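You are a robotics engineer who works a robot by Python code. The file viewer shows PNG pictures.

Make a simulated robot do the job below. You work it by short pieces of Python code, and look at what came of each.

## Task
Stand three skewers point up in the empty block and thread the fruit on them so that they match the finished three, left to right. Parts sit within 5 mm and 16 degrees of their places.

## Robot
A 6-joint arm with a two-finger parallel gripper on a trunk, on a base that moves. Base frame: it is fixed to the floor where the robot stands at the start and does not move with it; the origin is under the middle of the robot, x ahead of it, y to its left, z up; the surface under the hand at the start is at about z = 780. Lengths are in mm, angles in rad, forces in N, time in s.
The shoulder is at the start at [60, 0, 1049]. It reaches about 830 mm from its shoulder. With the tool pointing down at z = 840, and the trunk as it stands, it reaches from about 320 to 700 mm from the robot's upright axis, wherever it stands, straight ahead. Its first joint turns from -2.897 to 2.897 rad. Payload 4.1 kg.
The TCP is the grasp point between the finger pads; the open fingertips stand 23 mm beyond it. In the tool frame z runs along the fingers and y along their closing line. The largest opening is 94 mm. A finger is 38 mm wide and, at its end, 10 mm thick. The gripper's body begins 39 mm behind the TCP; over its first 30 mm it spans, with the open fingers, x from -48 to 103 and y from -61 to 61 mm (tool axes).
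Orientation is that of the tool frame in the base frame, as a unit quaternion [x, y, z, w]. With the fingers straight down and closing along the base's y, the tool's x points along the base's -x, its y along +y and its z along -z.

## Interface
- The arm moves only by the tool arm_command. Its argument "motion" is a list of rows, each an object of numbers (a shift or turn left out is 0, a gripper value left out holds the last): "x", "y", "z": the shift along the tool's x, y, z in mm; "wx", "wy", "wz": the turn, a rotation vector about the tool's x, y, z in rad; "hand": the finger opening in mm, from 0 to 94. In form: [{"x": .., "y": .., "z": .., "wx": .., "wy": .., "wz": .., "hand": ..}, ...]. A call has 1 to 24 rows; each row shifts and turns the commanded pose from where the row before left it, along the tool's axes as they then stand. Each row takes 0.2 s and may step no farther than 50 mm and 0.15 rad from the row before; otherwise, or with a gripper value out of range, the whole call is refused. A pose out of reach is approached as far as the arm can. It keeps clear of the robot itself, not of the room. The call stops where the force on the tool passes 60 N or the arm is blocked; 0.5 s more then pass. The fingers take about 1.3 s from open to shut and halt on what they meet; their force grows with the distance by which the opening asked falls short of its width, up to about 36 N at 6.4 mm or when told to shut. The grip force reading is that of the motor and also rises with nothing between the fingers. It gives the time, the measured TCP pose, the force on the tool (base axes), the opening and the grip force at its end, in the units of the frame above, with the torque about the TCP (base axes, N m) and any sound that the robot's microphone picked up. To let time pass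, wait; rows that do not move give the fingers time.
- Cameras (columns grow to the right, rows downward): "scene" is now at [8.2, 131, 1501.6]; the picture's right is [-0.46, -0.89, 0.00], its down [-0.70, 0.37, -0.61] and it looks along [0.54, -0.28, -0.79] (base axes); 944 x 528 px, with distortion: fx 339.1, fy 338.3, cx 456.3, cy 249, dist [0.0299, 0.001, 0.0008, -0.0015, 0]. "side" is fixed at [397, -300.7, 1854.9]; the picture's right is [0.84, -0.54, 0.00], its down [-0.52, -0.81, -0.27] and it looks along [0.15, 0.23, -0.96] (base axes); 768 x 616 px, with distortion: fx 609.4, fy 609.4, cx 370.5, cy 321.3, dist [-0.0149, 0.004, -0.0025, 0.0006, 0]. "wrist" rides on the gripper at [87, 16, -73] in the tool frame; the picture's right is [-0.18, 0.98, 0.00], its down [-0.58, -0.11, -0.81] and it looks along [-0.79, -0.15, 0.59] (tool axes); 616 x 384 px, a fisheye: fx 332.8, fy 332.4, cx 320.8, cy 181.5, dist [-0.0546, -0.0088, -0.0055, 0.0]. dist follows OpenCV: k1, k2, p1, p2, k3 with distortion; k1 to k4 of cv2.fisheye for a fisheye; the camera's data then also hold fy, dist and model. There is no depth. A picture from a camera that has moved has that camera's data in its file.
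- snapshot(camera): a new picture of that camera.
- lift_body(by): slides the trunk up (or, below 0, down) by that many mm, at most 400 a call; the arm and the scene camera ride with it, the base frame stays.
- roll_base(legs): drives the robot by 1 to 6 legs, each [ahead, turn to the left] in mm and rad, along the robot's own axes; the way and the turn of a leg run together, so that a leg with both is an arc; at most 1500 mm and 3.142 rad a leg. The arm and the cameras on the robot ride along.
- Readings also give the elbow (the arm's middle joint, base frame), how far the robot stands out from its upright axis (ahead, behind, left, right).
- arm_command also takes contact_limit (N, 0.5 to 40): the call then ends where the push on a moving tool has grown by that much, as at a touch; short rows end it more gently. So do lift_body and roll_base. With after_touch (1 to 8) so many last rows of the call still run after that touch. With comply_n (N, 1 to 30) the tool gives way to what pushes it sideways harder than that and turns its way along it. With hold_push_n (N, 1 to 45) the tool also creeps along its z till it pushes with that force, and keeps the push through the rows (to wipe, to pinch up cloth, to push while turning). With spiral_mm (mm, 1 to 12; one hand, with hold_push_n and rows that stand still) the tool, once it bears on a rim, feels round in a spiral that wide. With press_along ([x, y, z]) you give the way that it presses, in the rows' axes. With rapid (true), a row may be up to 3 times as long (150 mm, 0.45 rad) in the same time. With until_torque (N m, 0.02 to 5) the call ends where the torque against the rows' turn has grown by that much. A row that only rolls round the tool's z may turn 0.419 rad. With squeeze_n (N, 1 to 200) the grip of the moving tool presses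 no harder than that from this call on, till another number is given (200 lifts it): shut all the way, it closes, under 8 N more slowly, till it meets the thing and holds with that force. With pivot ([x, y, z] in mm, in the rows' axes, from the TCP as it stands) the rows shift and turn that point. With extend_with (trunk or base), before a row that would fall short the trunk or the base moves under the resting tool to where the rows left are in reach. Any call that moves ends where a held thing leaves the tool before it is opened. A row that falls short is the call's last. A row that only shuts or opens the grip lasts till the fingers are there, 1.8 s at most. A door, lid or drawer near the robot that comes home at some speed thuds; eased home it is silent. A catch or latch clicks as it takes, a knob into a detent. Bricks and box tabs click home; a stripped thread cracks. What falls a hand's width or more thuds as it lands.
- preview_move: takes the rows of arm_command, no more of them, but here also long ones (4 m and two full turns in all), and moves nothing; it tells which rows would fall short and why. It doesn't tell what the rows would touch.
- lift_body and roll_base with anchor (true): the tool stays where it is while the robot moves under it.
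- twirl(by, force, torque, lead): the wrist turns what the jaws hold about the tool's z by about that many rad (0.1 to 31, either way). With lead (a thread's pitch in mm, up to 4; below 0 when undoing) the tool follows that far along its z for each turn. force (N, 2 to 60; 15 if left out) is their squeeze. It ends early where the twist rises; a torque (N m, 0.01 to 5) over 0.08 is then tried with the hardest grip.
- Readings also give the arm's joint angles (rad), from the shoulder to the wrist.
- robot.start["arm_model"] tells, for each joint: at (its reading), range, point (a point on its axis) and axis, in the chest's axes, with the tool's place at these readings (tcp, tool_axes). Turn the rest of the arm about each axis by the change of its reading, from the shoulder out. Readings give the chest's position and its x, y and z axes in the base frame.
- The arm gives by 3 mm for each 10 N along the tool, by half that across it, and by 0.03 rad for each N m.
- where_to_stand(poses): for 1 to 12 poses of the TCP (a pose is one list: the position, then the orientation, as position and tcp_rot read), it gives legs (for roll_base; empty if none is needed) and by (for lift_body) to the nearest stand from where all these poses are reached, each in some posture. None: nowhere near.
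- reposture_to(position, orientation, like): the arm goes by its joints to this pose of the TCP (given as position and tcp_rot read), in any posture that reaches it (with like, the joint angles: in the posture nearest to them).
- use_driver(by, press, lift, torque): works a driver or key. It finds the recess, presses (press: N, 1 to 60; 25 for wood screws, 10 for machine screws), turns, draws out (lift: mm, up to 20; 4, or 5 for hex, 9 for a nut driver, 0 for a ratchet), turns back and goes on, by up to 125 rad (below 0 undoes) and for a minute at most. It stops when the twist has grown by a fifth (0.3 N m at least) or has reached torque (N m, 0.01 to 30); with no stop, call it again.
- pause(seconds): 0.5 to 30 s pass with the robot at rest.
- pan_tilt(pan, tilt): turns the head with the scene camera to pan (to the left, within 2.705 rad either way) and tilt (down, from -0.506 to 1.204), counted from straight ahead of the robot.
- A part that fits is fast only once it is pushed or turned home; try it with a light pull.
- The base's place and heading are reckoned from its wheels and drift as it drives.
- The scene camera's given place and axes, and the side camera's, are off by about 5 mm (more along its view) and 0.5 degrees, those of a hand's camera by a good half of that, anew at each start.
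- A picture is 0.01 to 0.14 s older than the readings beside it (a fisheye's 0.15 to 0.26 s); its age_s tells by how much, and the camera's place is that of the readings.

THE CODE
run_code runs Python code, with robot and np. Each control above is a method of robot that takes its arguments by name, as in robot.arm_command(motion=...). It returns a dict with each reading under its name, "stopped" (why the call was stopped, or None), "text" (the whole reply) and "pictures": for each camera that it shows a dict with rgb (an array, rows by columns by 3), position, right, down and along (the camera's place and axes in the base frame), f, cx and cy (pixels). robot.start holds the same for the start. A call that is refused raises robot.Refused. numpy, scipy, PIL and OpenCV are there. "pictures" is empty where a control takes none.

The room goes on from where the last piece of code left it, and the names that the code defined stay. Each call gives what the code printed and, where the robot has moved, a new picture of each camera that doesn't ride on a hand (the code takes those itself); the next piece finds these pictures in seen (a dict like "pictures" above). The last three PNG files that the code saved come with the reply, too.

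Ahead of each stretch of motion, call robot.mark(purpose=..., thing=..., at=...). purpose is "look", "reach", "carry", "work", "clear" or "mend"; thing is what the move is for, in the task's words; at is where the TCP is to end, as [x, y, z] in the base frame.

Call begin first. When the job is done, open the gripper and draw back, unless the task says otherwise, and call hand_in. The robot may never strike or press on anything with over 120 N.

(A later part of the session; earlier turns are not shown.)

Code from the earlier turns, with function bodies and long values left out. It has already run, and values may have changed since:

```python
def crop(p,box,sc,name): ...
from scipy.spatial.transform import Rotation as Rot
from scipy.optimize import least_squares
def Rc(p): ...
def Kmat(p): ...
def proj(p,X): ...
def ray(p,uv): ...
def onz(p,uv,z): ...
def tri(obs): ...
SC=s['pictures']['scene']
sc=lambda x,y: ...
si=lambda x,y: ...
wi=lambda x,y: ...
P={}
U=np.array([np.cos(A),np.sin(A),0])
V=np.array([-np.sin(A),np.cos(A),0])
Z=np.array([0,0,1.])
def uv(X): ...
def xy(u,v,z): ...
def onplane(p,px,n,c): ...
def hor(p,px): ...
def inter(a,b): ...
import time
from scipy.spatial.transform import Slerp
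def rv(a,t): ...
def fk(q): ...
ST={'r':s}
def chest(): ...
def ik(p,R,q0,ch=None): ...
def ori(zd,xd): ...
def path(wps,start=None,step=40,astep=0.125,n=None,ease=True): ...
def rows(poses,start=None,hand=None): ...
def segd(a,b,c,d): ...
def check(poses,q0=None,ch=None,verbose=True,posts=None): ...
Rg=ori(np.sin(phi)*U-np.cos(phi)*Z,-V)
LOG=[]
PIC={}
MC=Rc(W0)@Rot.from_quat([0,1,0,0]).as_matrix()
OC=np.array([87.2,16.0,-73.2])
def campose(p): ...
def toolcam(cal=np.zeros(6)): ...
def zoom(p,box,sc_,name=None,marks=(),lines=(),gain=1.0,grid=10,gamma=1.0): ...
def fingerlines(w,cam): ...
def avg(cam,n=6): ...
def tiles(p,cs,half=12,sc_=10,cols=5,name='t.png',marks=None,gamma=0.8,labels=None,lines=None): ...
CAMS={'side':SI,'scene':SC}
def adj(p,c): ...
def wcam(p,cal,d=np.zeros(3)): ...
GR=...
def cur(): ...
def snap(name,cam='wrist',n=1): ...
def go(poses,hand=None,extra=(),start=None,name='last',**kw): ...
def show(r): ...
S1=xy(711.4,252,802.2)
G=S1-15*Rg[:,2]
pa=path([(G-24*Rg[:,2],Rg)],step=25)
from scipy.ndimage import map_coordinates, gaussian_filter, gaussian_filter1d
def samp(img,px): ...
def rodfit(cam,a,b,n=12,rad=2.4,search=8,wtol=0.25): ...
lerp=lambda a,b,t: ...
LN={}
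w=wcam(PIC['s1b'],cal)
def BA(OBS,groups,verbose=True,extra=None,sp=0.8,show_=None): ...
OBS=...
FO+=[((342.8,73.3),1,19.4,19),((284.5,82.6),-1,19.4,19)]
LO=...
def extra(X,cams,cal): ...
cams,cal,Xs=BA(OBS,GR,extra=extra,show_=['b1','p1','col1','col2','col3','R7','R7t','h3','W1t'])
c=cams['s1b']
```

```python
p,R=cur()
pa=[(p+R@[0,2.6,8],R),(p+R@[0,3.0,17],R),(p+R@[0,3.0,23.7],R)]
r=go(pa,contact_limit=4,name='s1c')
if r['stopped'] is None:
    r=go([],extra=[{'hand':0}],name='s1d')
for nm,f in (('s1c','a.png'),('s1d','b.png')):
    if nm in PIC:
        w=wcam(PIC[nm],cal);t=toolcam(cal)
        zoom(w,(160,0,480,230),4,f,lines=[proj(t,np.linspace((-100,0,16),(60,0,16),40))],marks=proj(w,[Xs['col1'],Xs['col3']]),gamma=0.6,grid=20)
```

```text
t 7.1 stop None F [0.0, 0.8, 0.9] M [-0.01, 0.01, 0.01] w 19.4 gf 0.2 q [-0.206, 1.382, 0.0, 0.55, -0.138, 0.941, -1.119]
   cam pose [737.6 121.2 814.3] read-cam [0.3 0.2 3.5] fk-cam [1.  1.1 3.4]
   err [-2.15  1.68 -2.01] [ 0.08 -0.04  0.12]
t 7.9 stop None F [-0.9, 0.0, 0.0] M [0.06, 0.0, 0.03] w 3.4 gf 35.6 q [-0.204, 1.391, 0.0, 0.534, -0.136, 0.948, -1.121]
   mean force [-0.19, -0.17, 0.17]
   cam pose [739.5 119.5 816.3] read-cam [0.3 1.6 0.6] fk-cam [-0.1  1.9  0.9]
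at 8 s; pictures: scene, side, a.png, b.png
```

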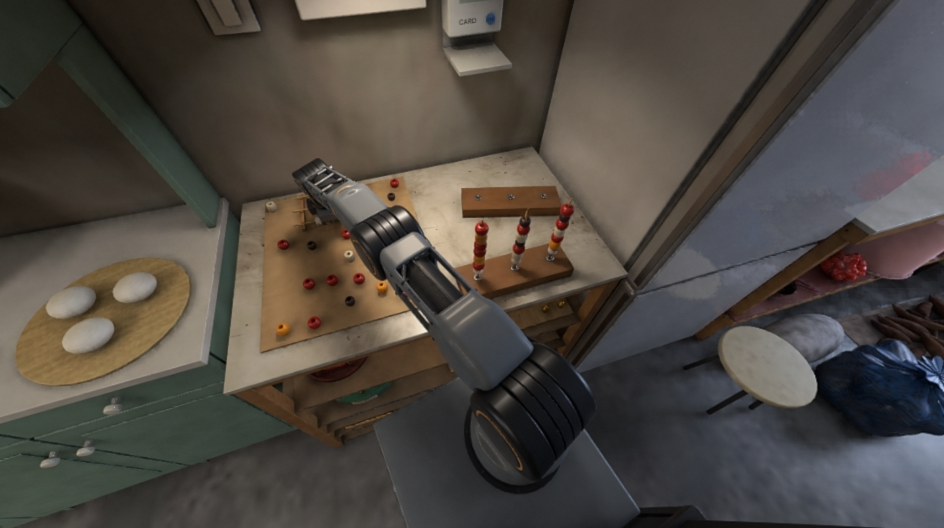

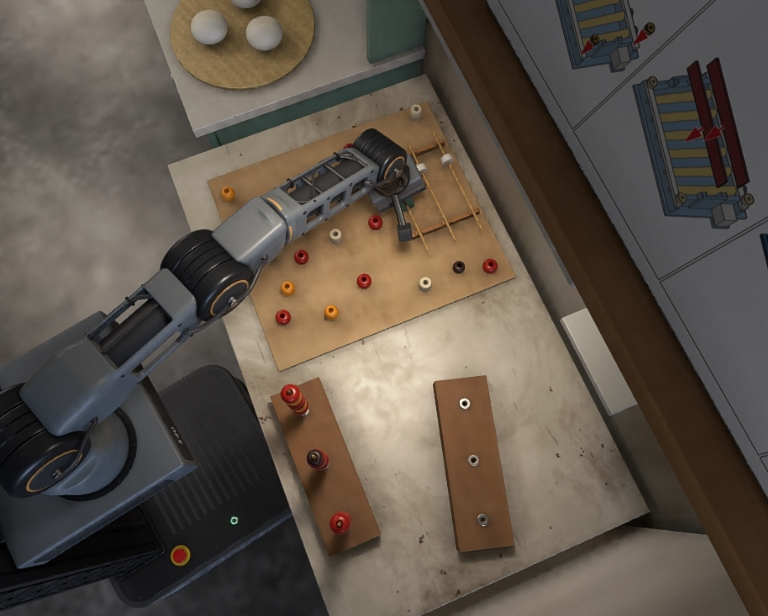

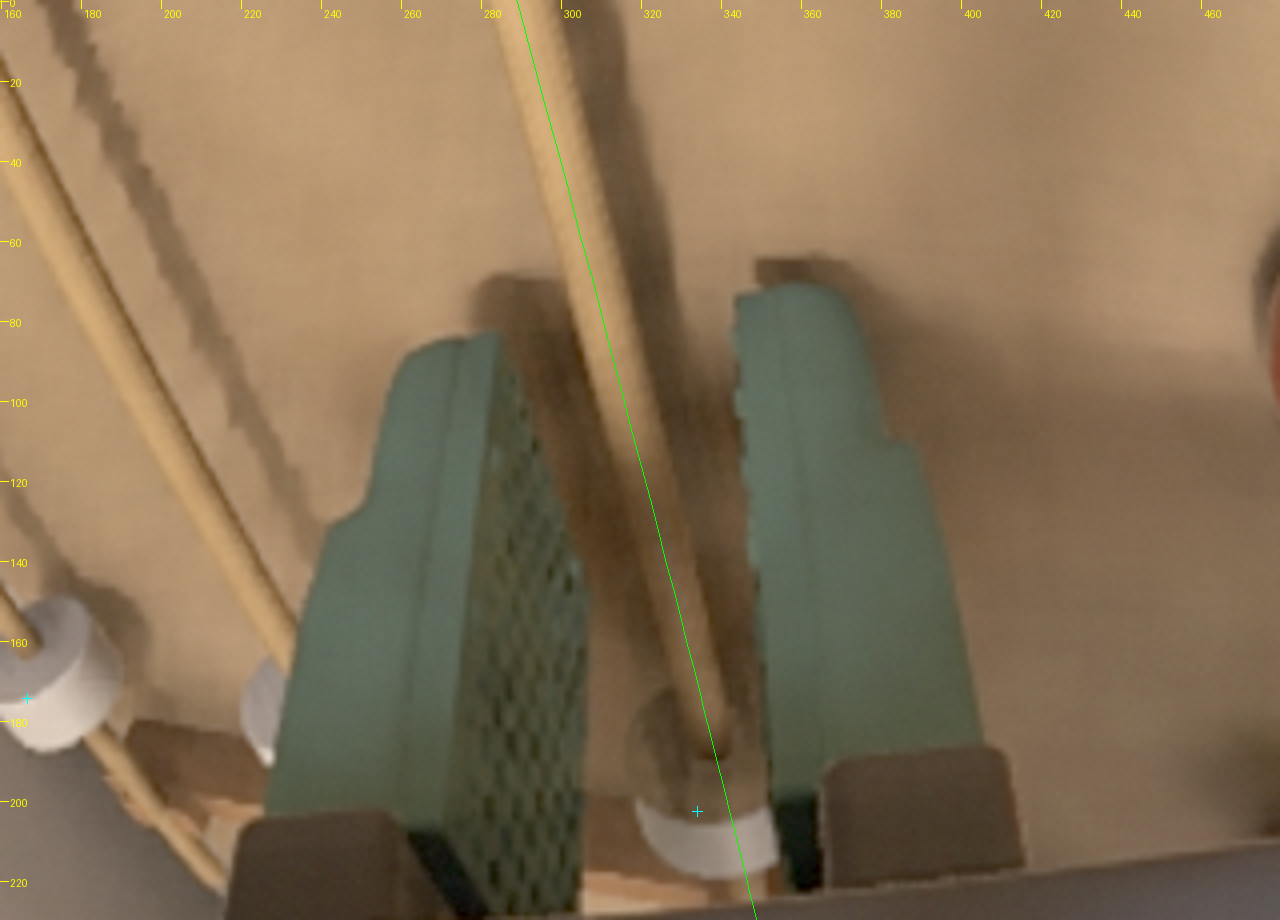

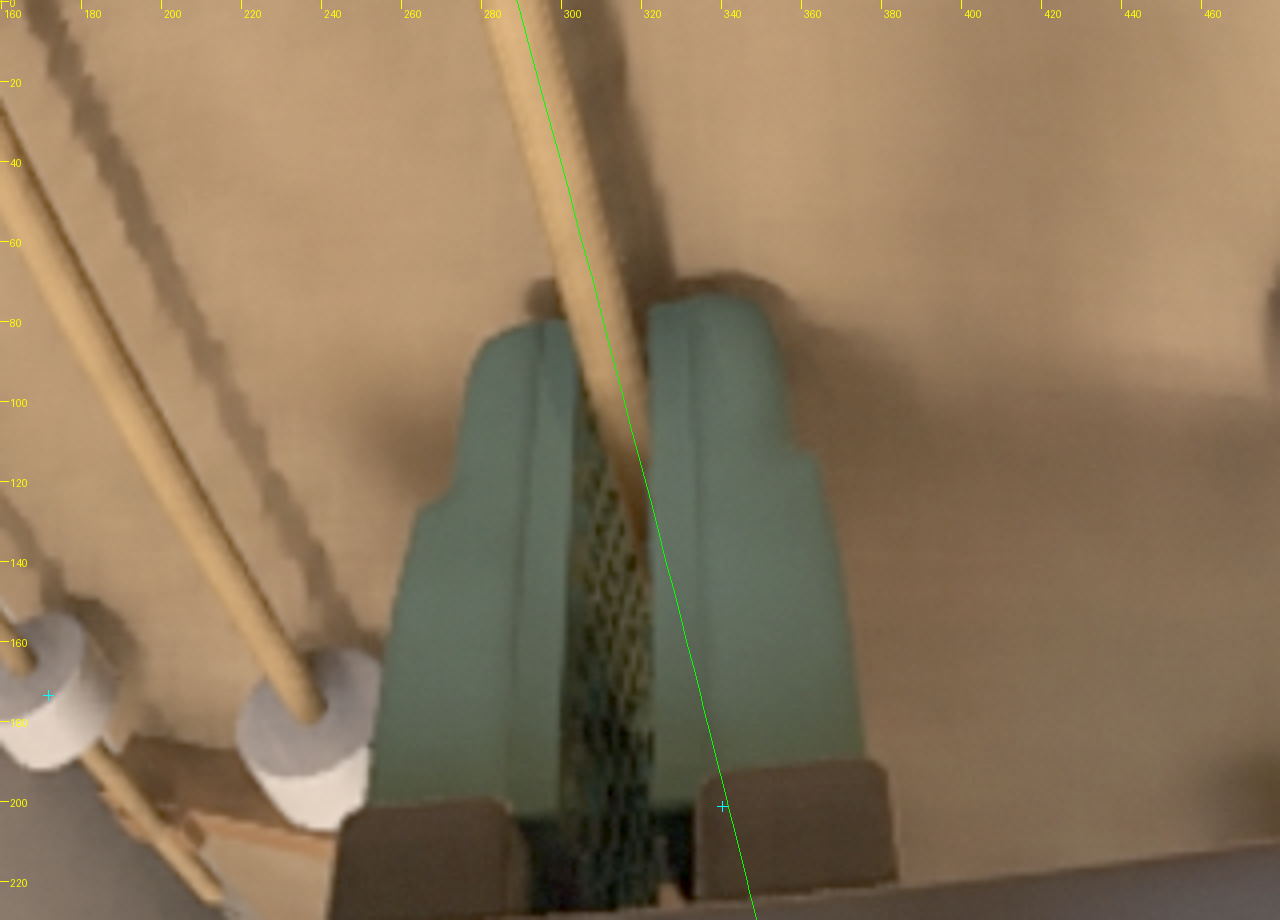

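```python
def estpose(name='last',pred=None,n=2):
    time.sleep(0.35)
    p=snap(name,n=n);r=ST['r'];c,C=chest();f=fk(r['joint angles'])
    ps=[p['tcp'],np.array(r['position']),C@f[0]+c-np.array([0.2,0.6,0.4])];ws=[1,1,0.7]
    Rs=[p['R'],Rot.from_quat(r['tcp_rot']).as_matrix()]
    m=np.average(ps,0,ws)
    if pred is not None and np.linalg.norm(pred[0]-m)<4: 
        ps.append(pred[0]);ws.append(1.5);Rs.append(pred[1])
    p['tcp_cam']=p['tcp'];p['tcp']=np.average(ps,0,ws);p['R']=Rot.from_matrix(Rs).mean().as_matrix();ST['pose']=(p['tcp'],p['R'])
    p['position']=p['tcp']+p['R']@OC;M=MC@p['R'].T;p['right'],p['down'],p['along']=M
    return m
def go(poses,hand=None,extra=(),name='last',**kw):
    st=cur();rs=rows(poses,start=st,hand=hand)+list(extra)
    r=robot.arm_command(motion=rs,**kw);ST['r']=r;LOG.append({k:v for k,v in r.items() if k!='pictures'});show(r)
    pred=None
    if r['stopped'] is None and 'hold_push_n' not in kw:
        p,R=st
        for a in rs: p=p+R@[a.get('x',0),a.get('y',0),a.get('z',0)];R=R@Rot.from_rotvec([a.get('wx',0),a.get('wy',0),a.get('wz',0)]).as_matrix()
        pred=(p,R)
    m=estpose(name,pred);p,R=cur()
    print('   pose',p.round(1),'uv',uv(p).round(1),('' if pred is None else 'meas-pred %s %s'%((m-pred[0]).round(1),np.degrees(Rot.from_matrix(R@pred[1].T).as_rotvec()).round(2))))
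    return r
estpose('s1e',(np.array([739.3,120.6,817.2]),Rg));print(cur()[0])
w=PIC['s1e'];t=dict(toolcam(cal));t['rgb']=w['rgb']
ref=rodfit(t,(24,0,16),(52,0,16),n=8,search=5);print([(a[0].round(1),round(a[2],2)) for a in ref])
for k in ('b1','p1'): print(k,cur()[1].T@(Xs[k]-cur()[0]))
p,R=cur()
Rp=ori(-V,Z)
Rm=Slerp([0,1],Rot.from_matrix([R,Rp]))(0.55).as_matrix()
pa=path([(p+[0,0,12]-35*R[:,2],R),(xy(672,110,945),Rm),(xy(648,-160,968),Rp)])
check(pa,verbose=False)
print('blunt end z',[round((q+S@[-113,0,16])[2]) for q,S in pa])
robot.mark(purpose='carry',thing='first skewer to the right socket',at=[float(a) for a in Xs['h3']+15*V+[0,0,85]])
r=go(pa,name='s1f')
w=wcam(PIC['s1f'],cal);t['rgb']=w['rgb']
print([(a[0].round(1),round(a[2],2)) for a in rodfit(t,(24,0,16),(52,0,16),n=8,search=5)])
zoom(w,(160,0,480,230),4,'a.png',lines=[proj(t,np.linspace((-100,0,16),(60,0,16),40))],marks=proj(w,[Xs['h3'],Xs['h2'],Xs['bFR'],Xs['bNR']]),gamma=0.8,grid=20)
```

```text
[739.443 120.48  816.863]
[(array([309.2,  78.1]), np.float64(2.4)), (array([306.4,  68.3]), np.float64(2.28)), (array([304.2,  57.9]), np.float64(2.16)), (array([301.4,  47.3]), np.float64(2.16)), (array([298.4,  36.4]), np.float64(2.16)), (array([295.4,  25.1]), np.float64(2.16)), (array([292.1,  13.5]), np.float64(2.16))]
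b1 [-113.217   -1.097   16.323]
p1 [120.077  -0.302  16.345]
n 18 max e 0.0 min lim 0.43 max dq 0.11 link 126 hand 197 q end [ 0.17  1.15  0.    1.08 -1.56  1.58 -0.92]
blunt end z [814, 841, 851, 855, 856, 856, 855, 853, 851, 849, 848, 849, 850, 851, 852, 854, 855, 855]
t 12.0 stop None F [-0.1, 0.5, 0.1] M [-0.03, 0.02, 0.01] w 3.4 gf 36.0 q [0.171, 1.145, 0.0, 1.077, -1.56, 1.578, -0.918]
   pose [ 608.1 -274.3  968.6] uv [ 647.6 -160.   968.6] meas-pred [-0.6  0.2  1. ] [ 0.17 -0.11 -0.11]
[(array([309.5,  78.1]), np.float64(2.52)), (array([306.7,  68.2]), np.float64(2.52)), (array([304.,  58.]), np.float64(2.52)), (array([301.2,  47.4]), np.float64(2.52)), (array([298.2,  36.4]), np.float64(2.52)), (array([295.2,  25.1]), np.float64(2.52)), (array([292. ,  13.5]), np.float64(2.52))]
at 12 s; pictures: scene, side, a.png
```

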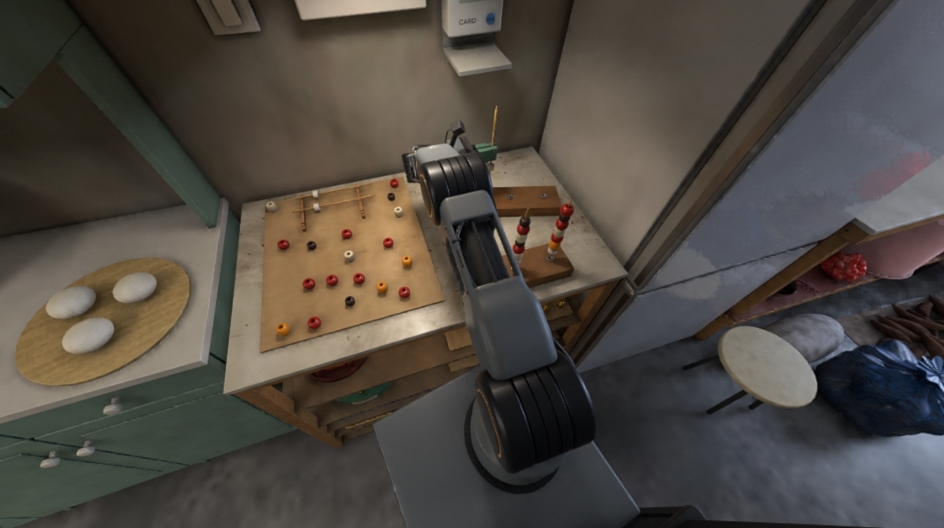

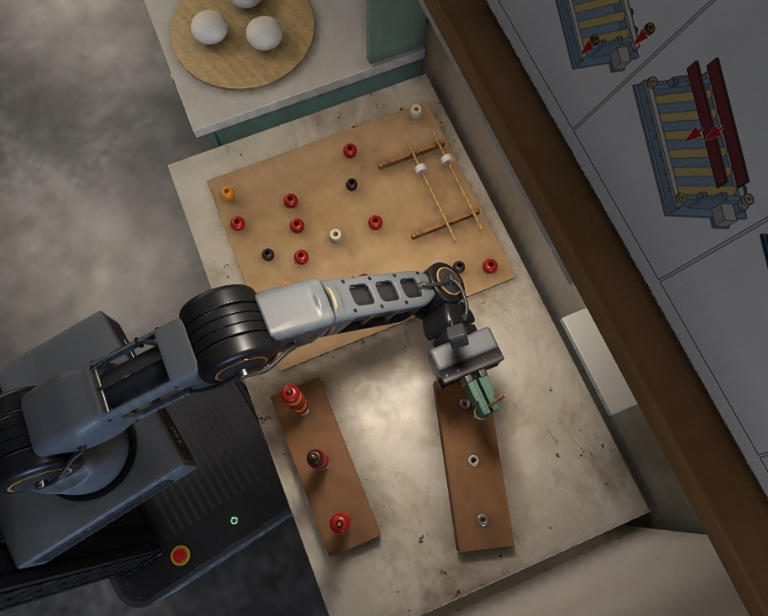

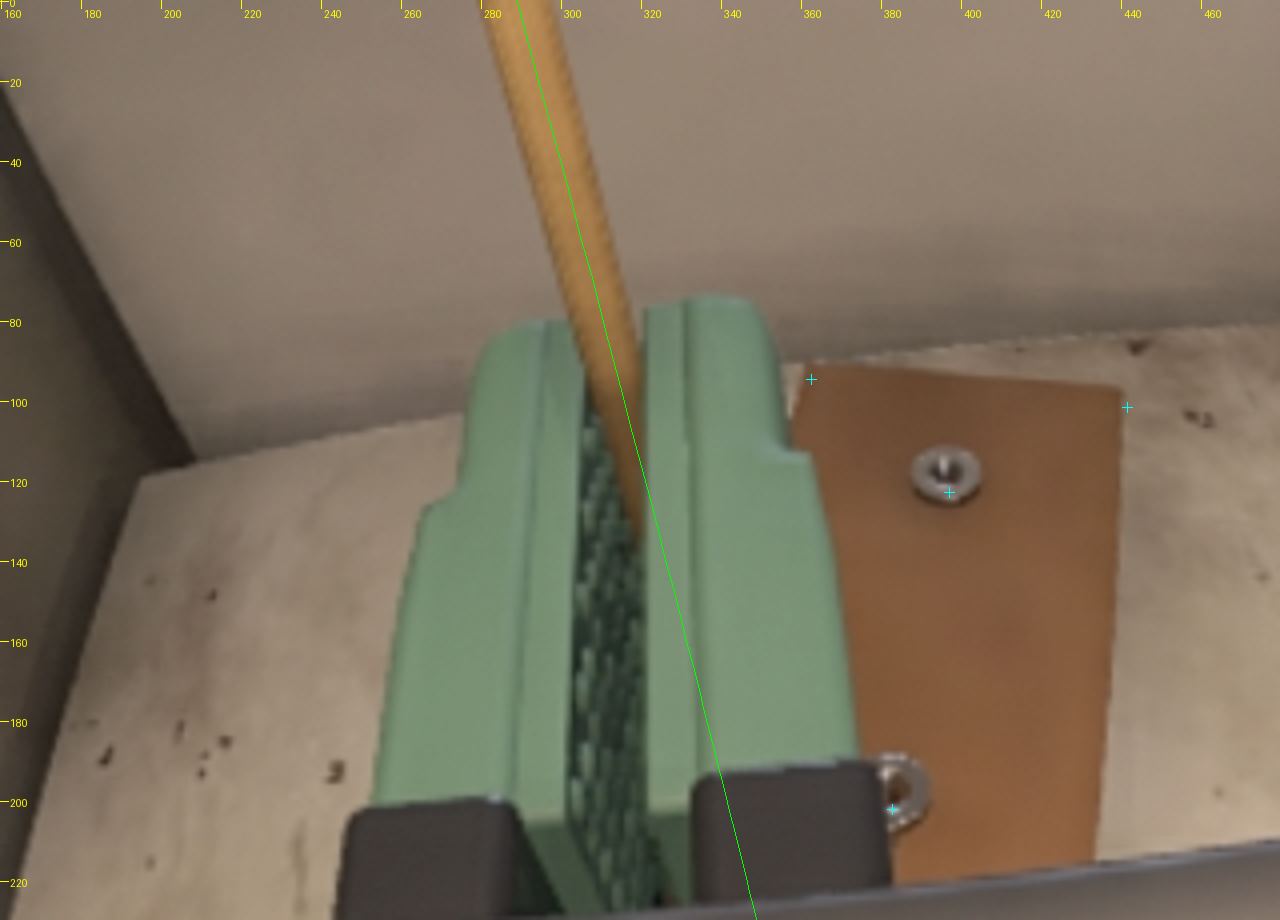

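```python
SCf=avg('scene');SIf=avg('side')
w=wcam(PIC['s1f'],cal)
p,R=cur();tipw=p+R@[120,0,16.3];print(proj(adj(SC,np.zeros(6)),tipw),proj(cams['scene'],tipw),proj(cams['side'],tipw))
tiles([w,w,w,w,PIC['s1e'],PIC['s1e'],SCf,SIf],[(396.2,117.8),(381.8,197.6),(361,89.8),(440.3,96.7),(168,172.5),(238.5,183.5),proj(cams['scene'],tipw),proj(cams['side'],tipw)],half=20,sc_=8,cols=4,name='a.png')
zoom(SIf,(420,320,530,440),9,'b.png',lines=[proj(cams['side'],np.linspace(p+R@[-113,0,16.3],tipw,3))]+[proj(cams['side'],[p+R@np.array(a) for a in [(19,-12,-39),(19,-12,23),(19,12,23),(19,12,-39)]])])
zoom(SCf,(440,90,540,200),9,'c.png',lines=[proj(cams['scene'],np.linspace(p+R@[-113,0,16.3],tipw,3))]+[proj(cams['scene'],[p+R@np.array(a) for a in [(19,12,-39),(19,12,23),(-19,12,23),(-19,12,-39)]])])
```

```text
[500.145 106.538] [496.523 105.687] [504.916 395.282]
at 12 s; pictures: a.png, b.png, c.png
```

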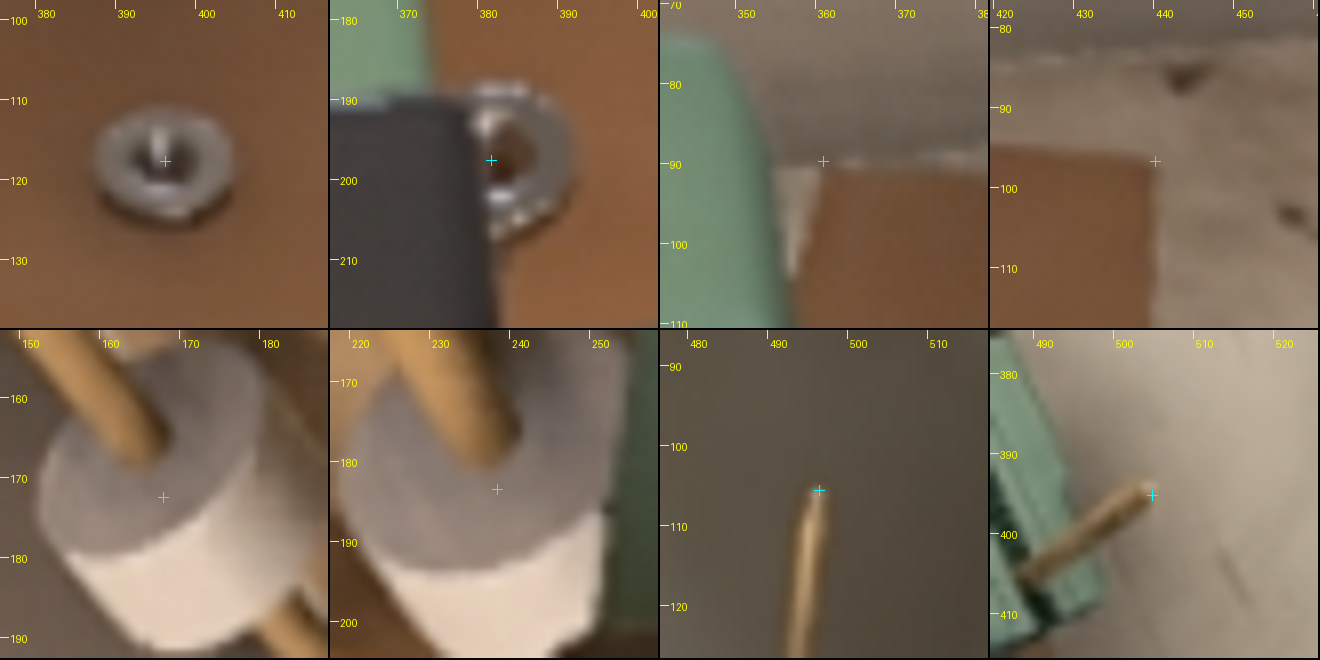

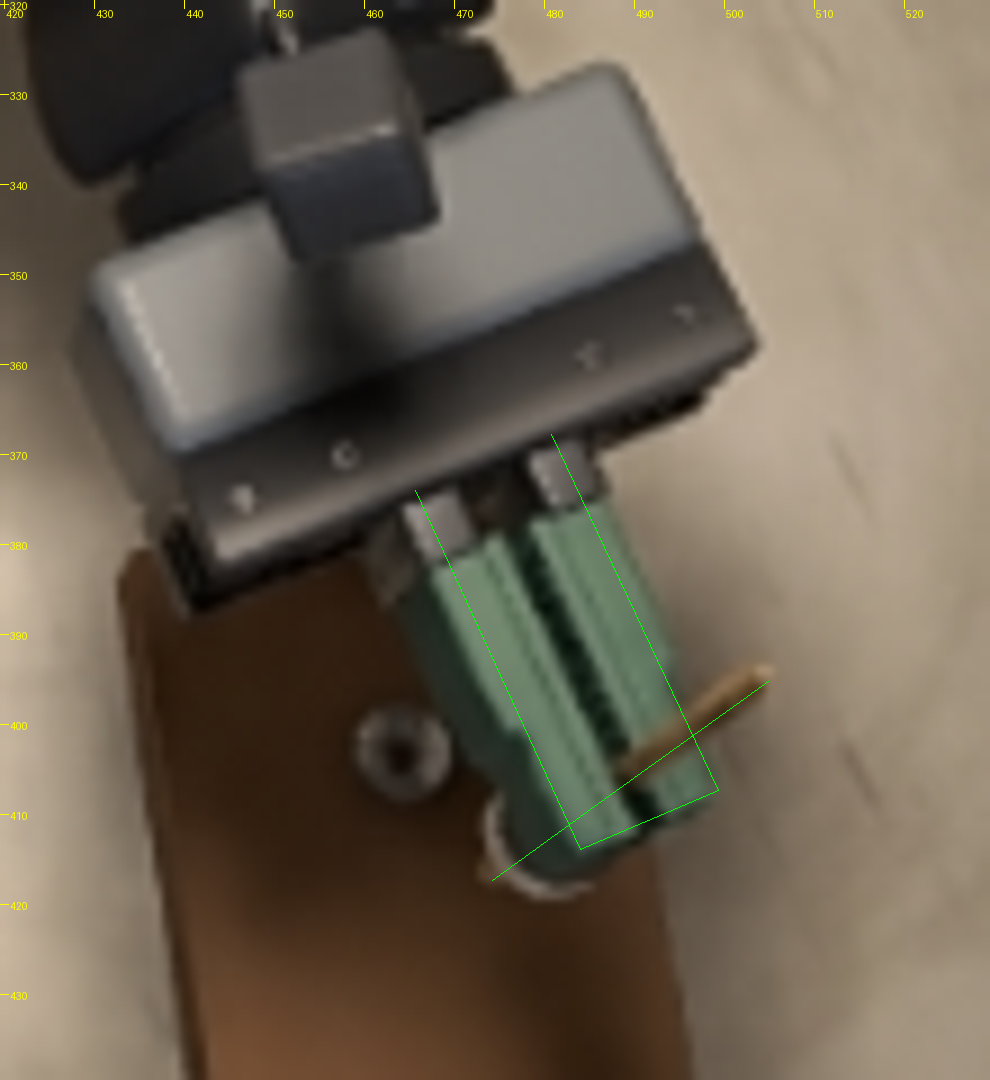

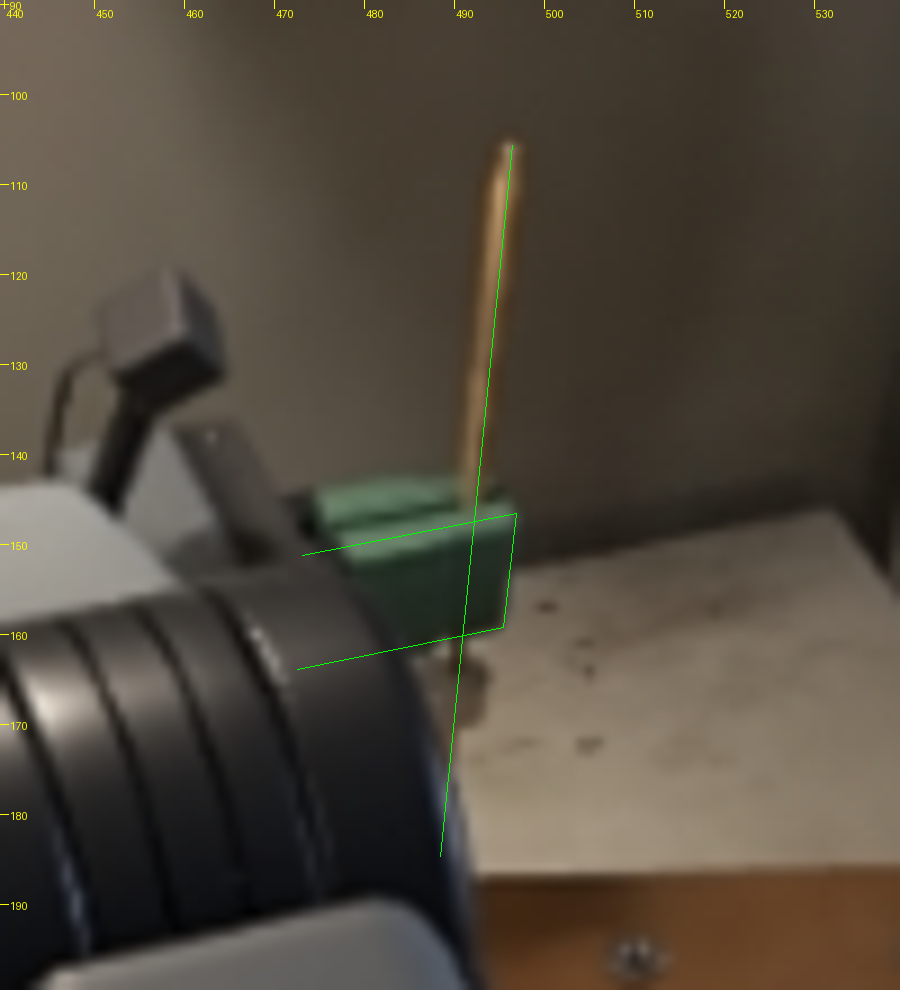

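```python
OBS+=[('s1f','h3',(396.1,117.7),.4),('s1f','h2',(381.7,197.5),.6),('s1f','bFR',(361,90.0),.5),('s1f','bNR',(440.3,96.9),.5),('s1e','col3',(168.8,172.5),.8),('s1e','col2',(238.2,183.5),1.0)]
OBS+=[('side','ht1',(504.6,394.0),.35),('scene','ht1',(496.4,105.5),.35)]
TO=[('s1f','side',(19,0,23),(491.3,410.8),.5),('s1f','side',(19,0,14.8),(489.0,405.6),.5),('s1f','scene',(19,0,14.8),(491.6,146.3),.6)]
def extra2(X,cams,cal):
    r=list(extra(X,cams,cal));c=cams['s1f'];t=c['R'].T@(X['ht1']-c['tcp']);r+=[(t[0]-120)/1.2,t[1]/0.5,(t[2]-15)/1.2]
    for n,cm,q,px,sg in TO: r+=list((proj(cams[cm],cams[n]['tcp']+cams[n]['R']@np.array(q))-px)/sg)
    return np.array(r)
cams,cal,Xs=BA(OBS,GR,extra=extra2,show_=['b1','p1','col1','col2','col3','R7','R7t','h1','h2','h3','W1t','bNL','bNLb','t1','t2','t3','ht1'])
c=cams['s1f'];print(c['R'].T@(Xs['ht1']-c['tcp']))
for k in cams:
    if k in PIC: print(k,np.degrees(Rot.from_matrix(cams[k]['R']@PIC[k]['R'].T).as_rotvec()))
c=cams['s1e']
for k in ('b1','p1'): print(k,c['R'].T@(Xs[k]-c['tcp']))
for o in OBS:
    if o[0] in('s1f','w0'): print(o[:2],(proj(cams[o[0]],Xs[o[1]])-o[2]).round(1),end='; ')
```

```text
side [-2.359  1.447 -3.015] [-0.136 -0.239 -0.106]
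scene [ 2.029 -3.43  -4.656] [-0.195 -0.287 -0.471]
cal [-1.236 -1.158  1.66 ] [ 0.351 -0.1   -0.173] sd [0.48  0.282 0.62 ] [0.11  0.096 0.106] gap 1.7101772947620968 rms 0.5399685360830879
s1a [-0.3 -0.3 -0. ]; s1b [0.7 0.6 1. ]; s1e [-0.7  0.5 -0.2]; s1f [ 0.   0.3 -0.9]; w0 [ 0.3 -1.4  0.3]; 
R7 [673.7 110.6 798.7] [642.6 230.4] [0.7 0.7 0.9]
R7t [673.6 110.5 808.6] [642.6 230.3] [0.7 0.7 1.1]
W1t [596.1 126.6 811. ] [563.5 232.1] [0.7 0.8 1. ]
b1 [765.3 230.2 803.3] [711.1 364.5] [1.  1.3 0.9]
bNL [ 593.6 -200.9  814. ] [620.1 -90.4] [0.9 0.7 1. ]
bNLb [ 594.2 -201.6  780. ] [620.9 -91. ] [1.4 0.9 1.8]
col1 [753.2 166.  803.3] [710.9 299.3] [0.8 0.9 0.9]
col2 [807.5 155.8 803.3] [766.1 299. ] [1.  0.9 0.9]
col3 [861.4 145.6 803.3] [821.  298.7] [1.1 0.9 0.9]
h1 [ 613.7 -261.1  817.9] [ 650.8 -146. ] [0.8 0.7 1. ]
h2 [ 571.3 -346.4  817.9] [ 624.4 -237.6] [0.8 0.8 1. ]
h3 [ 529.2 -431.6  818. ] [ 598.5 -328.9] [0.8 1.  1. ]
ht1 [ 605.2 -289.3 1090.4] [ 647.5 -175.3] [0.8 0.8 1.1]
p1 [722.5   1.  803.3] [710.4 131.4] [0.8 1.1 0.9]
t1 [ 376.4 -122.2 1021.3] [392.3 -52.3] [0.9 0.9 1. ]
t2 [ 359.7 -215.5 1020.8] [ 392.7 -147. ] [1.  0.7 1. ]
t3 [ 342.1 -308.8 1021. ] [ 392.2 -242. ] [1.  0.9 1.1]
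[122.739  -0.105  15.137]
s1a [-0.004  0.065 -0.105]
s1b [-0.008 -0.009  0.035]
s1e [0.001 0.006 0.005]
s1f [ 0.061 -0.004 -0.022]
w0 [-0.065 -0.012  0.02 ]
b1 [-112.14    -2.16    14.515]
p1 [121.025  -1.522  14.588]
('w0', 'h1') [0.2 0.2]; ('w0', 'h2') [-0.1  0.1]; ('w0', 'h3') [-0.3  0.1]; ('w0', 't3') [0. 0.]; ('w0', 't2') [-0.1  0.1]; ('w0', 't1') [-0.2 -0.1]; ('w0', 'bNL') [ 0.2 -0. ]; ('w0', 'bFL') [-0.1  0. ]; ('w0', 'bNRb') [-0. -0.]; ('w0', 'bNLb') [0.4 0.1]; ('w0', 'R5') [-0.1 -0.1]; ('w0', 'O2') [ 0.2 -0.1]; ('w0', 'R4') [-0.2 -0.3]; ('w0', 'R6') [-0.1 -0.1]; ('s1f', 'h3') [0.  0.4]; ('s1f', 'h2') [ 0.1 -0.2]; ('s1f', 'bFR') [0.1 0.1]; ('s1f', 'bNR') [0.1 0.1];
at 12 s; pictures: none, as the robot has not moved
```

```python
ST['pose']=(cams['s1f']['tcp'],cams['s1f']['R'])
BL=np.array([-112.2,-0.1,14.6])
H=Xs['h3']-Rp@BL
p,R=cur()
pa=path([(H+25*V+7*U+[0,0,27],Rp),(H+[0,0,6],Rp)],step=32)
check(pa,verbose=False)
r=go(pa,name='s1g')
SCf=avg('scene');SIf=avg('side')
def withcal(p,c):
    q=dict(cams[c]);q['rgb']=p['rgb'];return q
p,R=cur()
L=np.linspace(p+R@BL,p+R@[122.7,-0.1,15.1],3)
zoom(withcal(SCf,'scene'),(510,130,580,215),12,'a.png',marks=proj(cams['scene'],[L[0],L[2],Xs['h3']]),gamma=0.7)
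zoom(withcal(SIf,'side'),(450,490,530,560),12,'b.png',marks=proj(cams['side'],[L[0],L[2],Xs['h3']]),gamma=0.7)
print(L[0]-Xs['h3'])
```

```text
n 8 max e 0.0 min lim 0.44 max dq 0.05 link 101 hand 145 q end [ 0.45  1.12  0.    1.24 -1.76  1.38 -0.76]
t 14.0 stop None F [-0.1, 0.2, -0.2] M [0.02, 0.02, 0.0] w 3.4 gf 36.3 q [0.45, 1.126, 0.0, 1.237, -1.766, 1.381, -0.761]
   pose [ 532.5 -417.4  936.4] uv [ 599.1 -314.4  936.4] meas-pred [ 1.1 -0.3  0.3] [ 0.01 -0.01  0.08]
[ 0.747 -0.187  6.208]
at 14 s; pictures: scene, side, a.png, b.png
```

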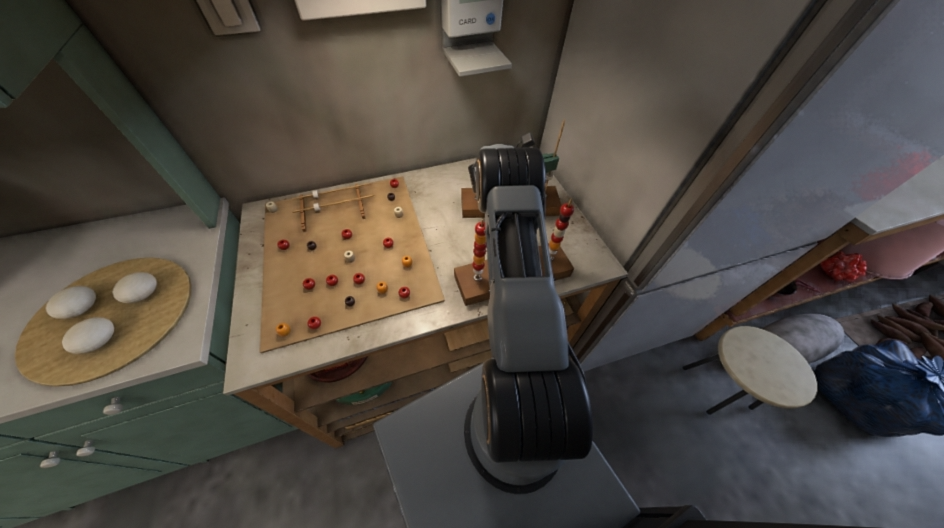

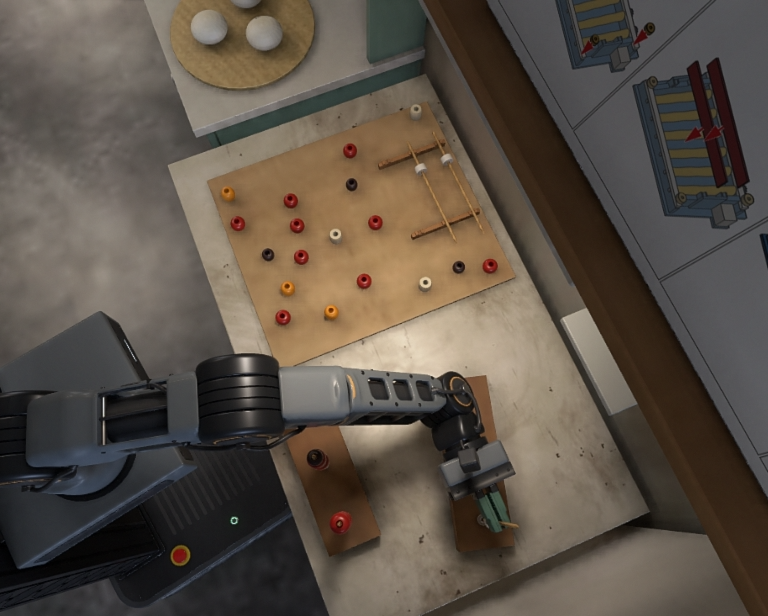

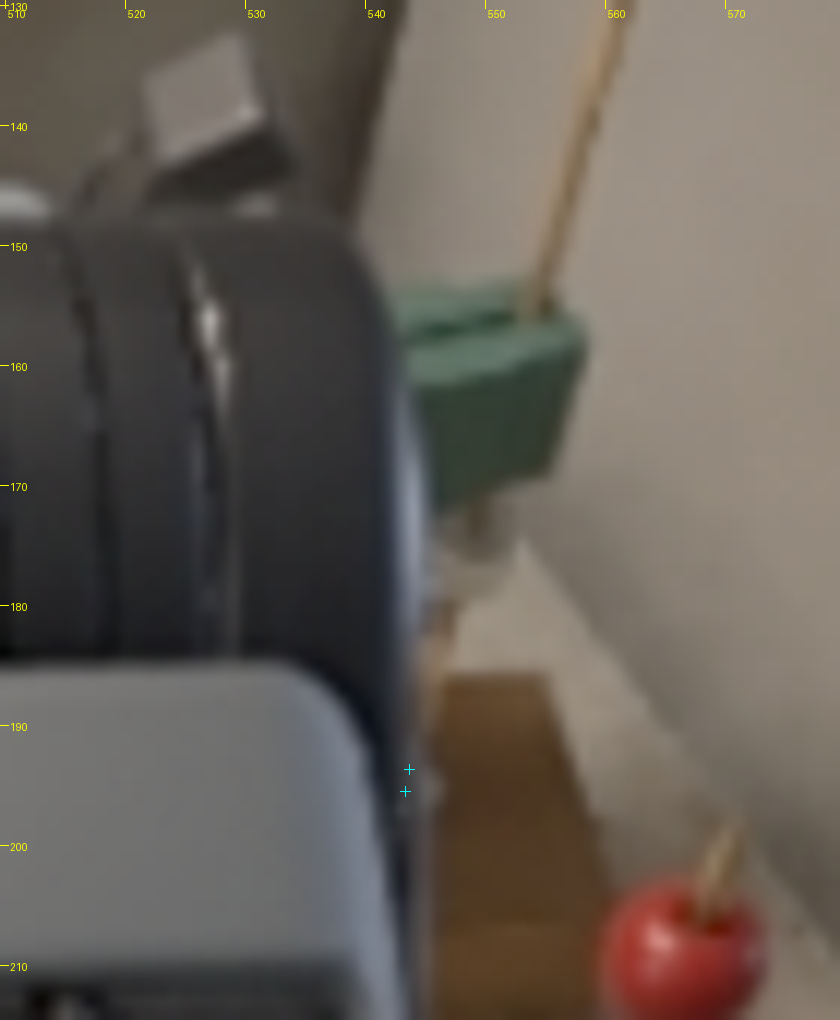

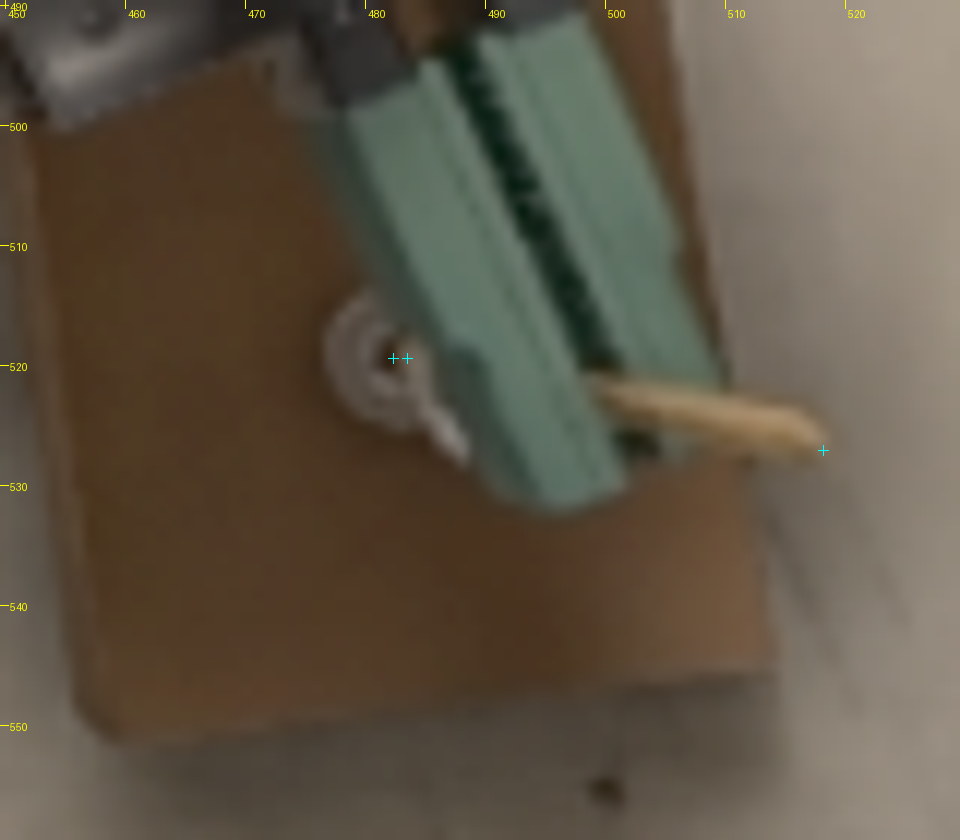

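```python
p,R=cur()
p1=p-0.6*U-0.8*V
pa=[(p1+[0,0,-d],R) for d in (3,7,11,15,19,23,27,31,35,38,40)]
r=go(pa,contact_limit=5,name='s1h')
p,R=cur();print('blunt',p+R@BL-Xs['h3'])
```

```text
t 15.4 stop stopped in row 5: the force on the tool changed by as much as was asked; the commanded pose now lies on the row's line, as far along as the tool got F [-0.5, -0.2, -0.5] M [0.05, 0.0, -0.03] w 3.4 gf 36.0 q [0.45, 1.147, 0.0, 1.229, -1.768, 1.382, -0.749]
   stopped in row 5 the force on the tool changed by as much as was asked; the commanded pose now lies on the row's line, as far along as the tool got
   pose [ 532.7 -417.8  925.8] uv [ 599.3 -314.8  925.8] 
blunt [ 0.886 -0.433 -4.391]
at 15 s; pictures: scene, side
```

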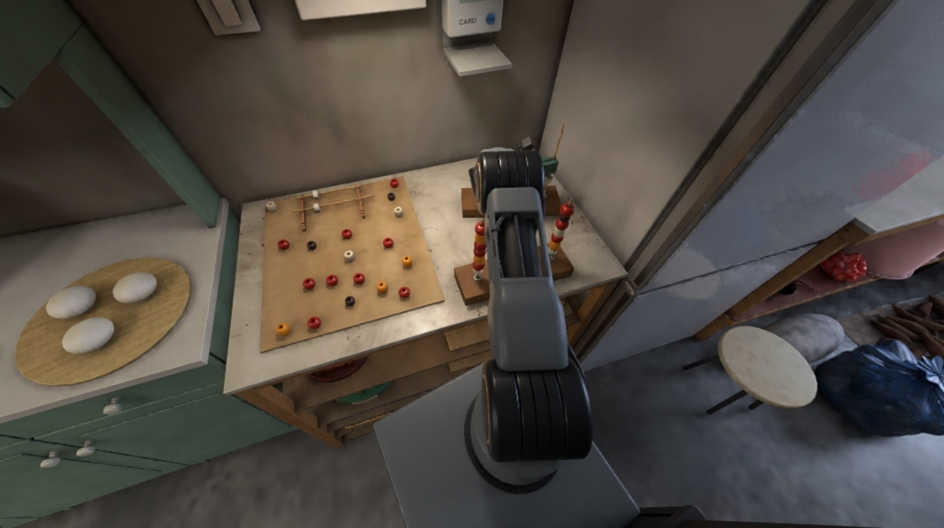

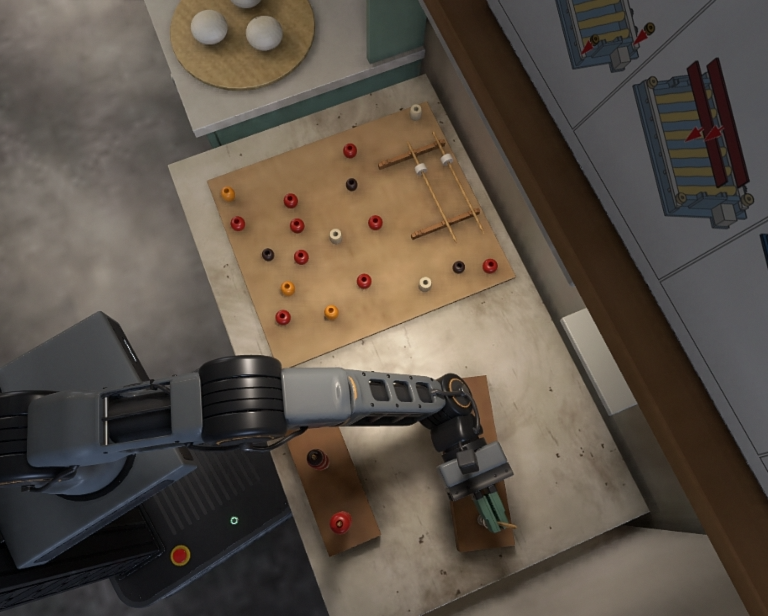

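```python
print(r['text'])
w=PIC['s1h'];t=dict(toolcam(cal));t['rgb']=w['rgb']
print([(a[0].round(1),round(a[2],2)) for a in rodfit(t,(24,0,16),(52,0,16),n=8,search=5)])
t['rgb']=PIC['s1g']['rgb']
print([(a[0].round(1),round(a[2],2)) for a in rodfit(t,(24,0,16),(52,0,16),n=8,search=5)])
SCh=avg('scene');SIh=avg('side')
L=np.linspace(p+R@BL,p+R@[122.7,-0.1,15.1],3)
zoom(withcal(SCh,'scene'),(520,115,580,205),12,'a.png',marks=proj(cams['scene'],[L[0],L[2],Xs['h3']]),gamma=0.7)
zoom(withcal(SIh,'side'),(465,500,525,540),18,'b.png',marks=proj(cams['side'],[L[2]]),gamma=0.6)
zoom(withcal(SIf,'side'),(465,500,525,540),18,'c.png',gamma=0.6)
```

```text
t: 15.4
position: [532.6, -418.0, 925.7]
tcp_rot: [-0.454, 0.542, -0.453, -0.542]
force: [-0.5, -0.2, -0.5]
moment: [0.05, 0.0, -0.03]
grip_width: 3.4
grasp_force: 36.0
joint angles: [0.45, 1.147, 0.0, 1.229, -1.768, 1.382, -0.749]
elbow: [330.1, -130.3, 1143.6]
joints allow a turn about the tool's z of: [3.665, -2.269]
trunk travel left (down, up): [-479.0, 111.0]
robot x, y, heading: [-5.2, -0.3, 0.001]
stands out: [622.0, 255.0, 268.0, 442.0]
chest position: [0.4, -0.1, 1049.2]
chest axes: [[1.0, 0.0, -0.0001], [0.0, 1.0, 0.0], [0.0001, 0.0, 1.0]]
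head pan, tilt: [-0.478, 0.916]
stopped in row 5: the force on the tool changed by as much as was asked; the commanded pose now lies on the row's line, as far along as the tool got
[(array([309.1,  77.7]), np.float64(2.52)), (array([306.5,  67.9]), np.float64(2.52)), (array([303.9,  57.8]), np.float64(2.52)), (array([301.1,  47.3]), np.float64(2.52)), (array([298.1,  36.4]), np.float64(2.52)), (array([295.1,  25.2]), np.float64(2.52)), (array([292. ,  13.8]), np.float64(2.52))]
[(array([309.2,  77.6]), np.float64(2.52)), (array([306.6,  67.9]), np.float64(2.52)), (array([303.9,  57.7]), np.float64(2.52)), (array([301.1,  47.2]), np.float64(2.52)), (array([298.1,  36.4]), np.float64(2.52)), (array([295.1,  25.2]), np.float64(2.52)), (array([292.1,  13.7]), np.float64(2.52))]
Traceback (most recent call last):
  File "code23", line 10, in <module>
    zoom(withcal(SIh,'side'),(465,500,525,540),18,'b.png',marks=proj(cams['side'],[L[2]]),gamma=0.6)
    ~~~~^^^^^^^^^^^^^^^^^^^^^^^^^^^^^^^^^^^^^^^^^^^^^^^^^^^^^^^^^^^^^^^^^^^^^^^^^^^^^^^^^^^^^^^^^^^^
  File "code9", line 22, in zoom
    x,y=T(m);d.line([x-5,y,x+5,y],fill=(0,255,255));d.line([x,y-5,x,y+5],fill=(0,255,255))
        ~^^^
  File "code9", line 15, in <lambda>
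    T=lambda u:((u[0]-box[0]+.5)*sc_-.5,(u[1]-box[1]+.5)*sc_-.5)
                 ~^^^
IndexError: invalid index to scalar variable.
at 15 s; pictures: a.png
```

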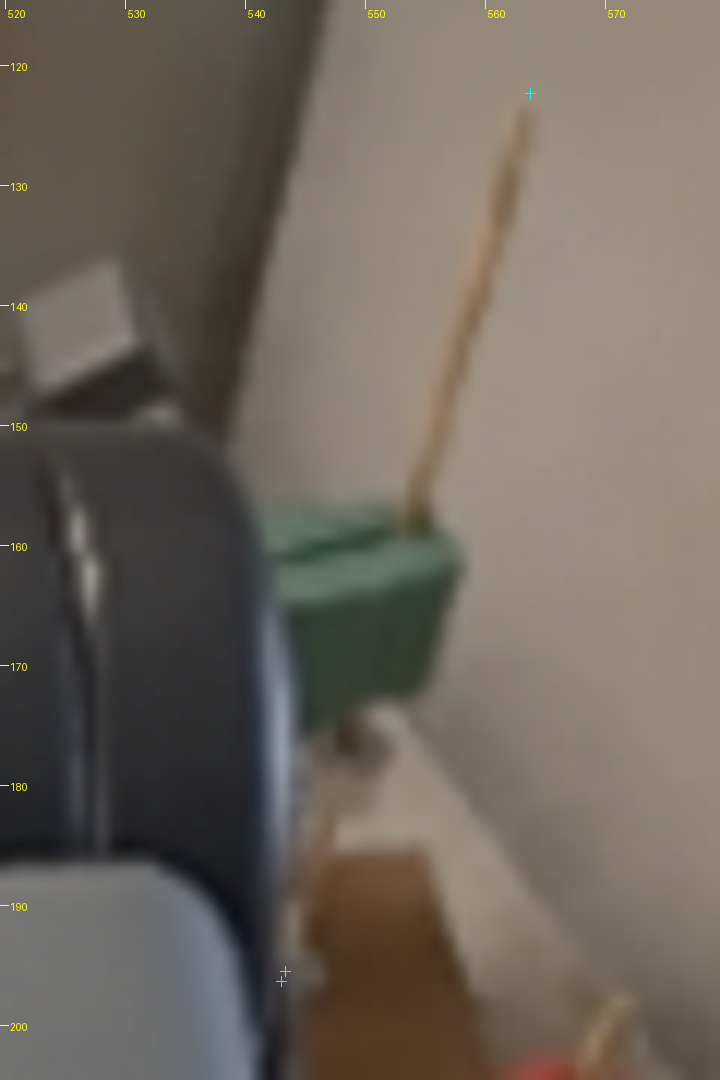

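```python
zoom(withcal(SIh,'side'),(465,500,525,540),18,'b.png',marks=[proj(cams['side'],L[2])],gamma=0.6)
zoom(withcal(SIf,'side'),(465,500,525,540),18,'c.png',gamma=0.6)
```

```text
at 15 s; pictures: b.png, c.png
```

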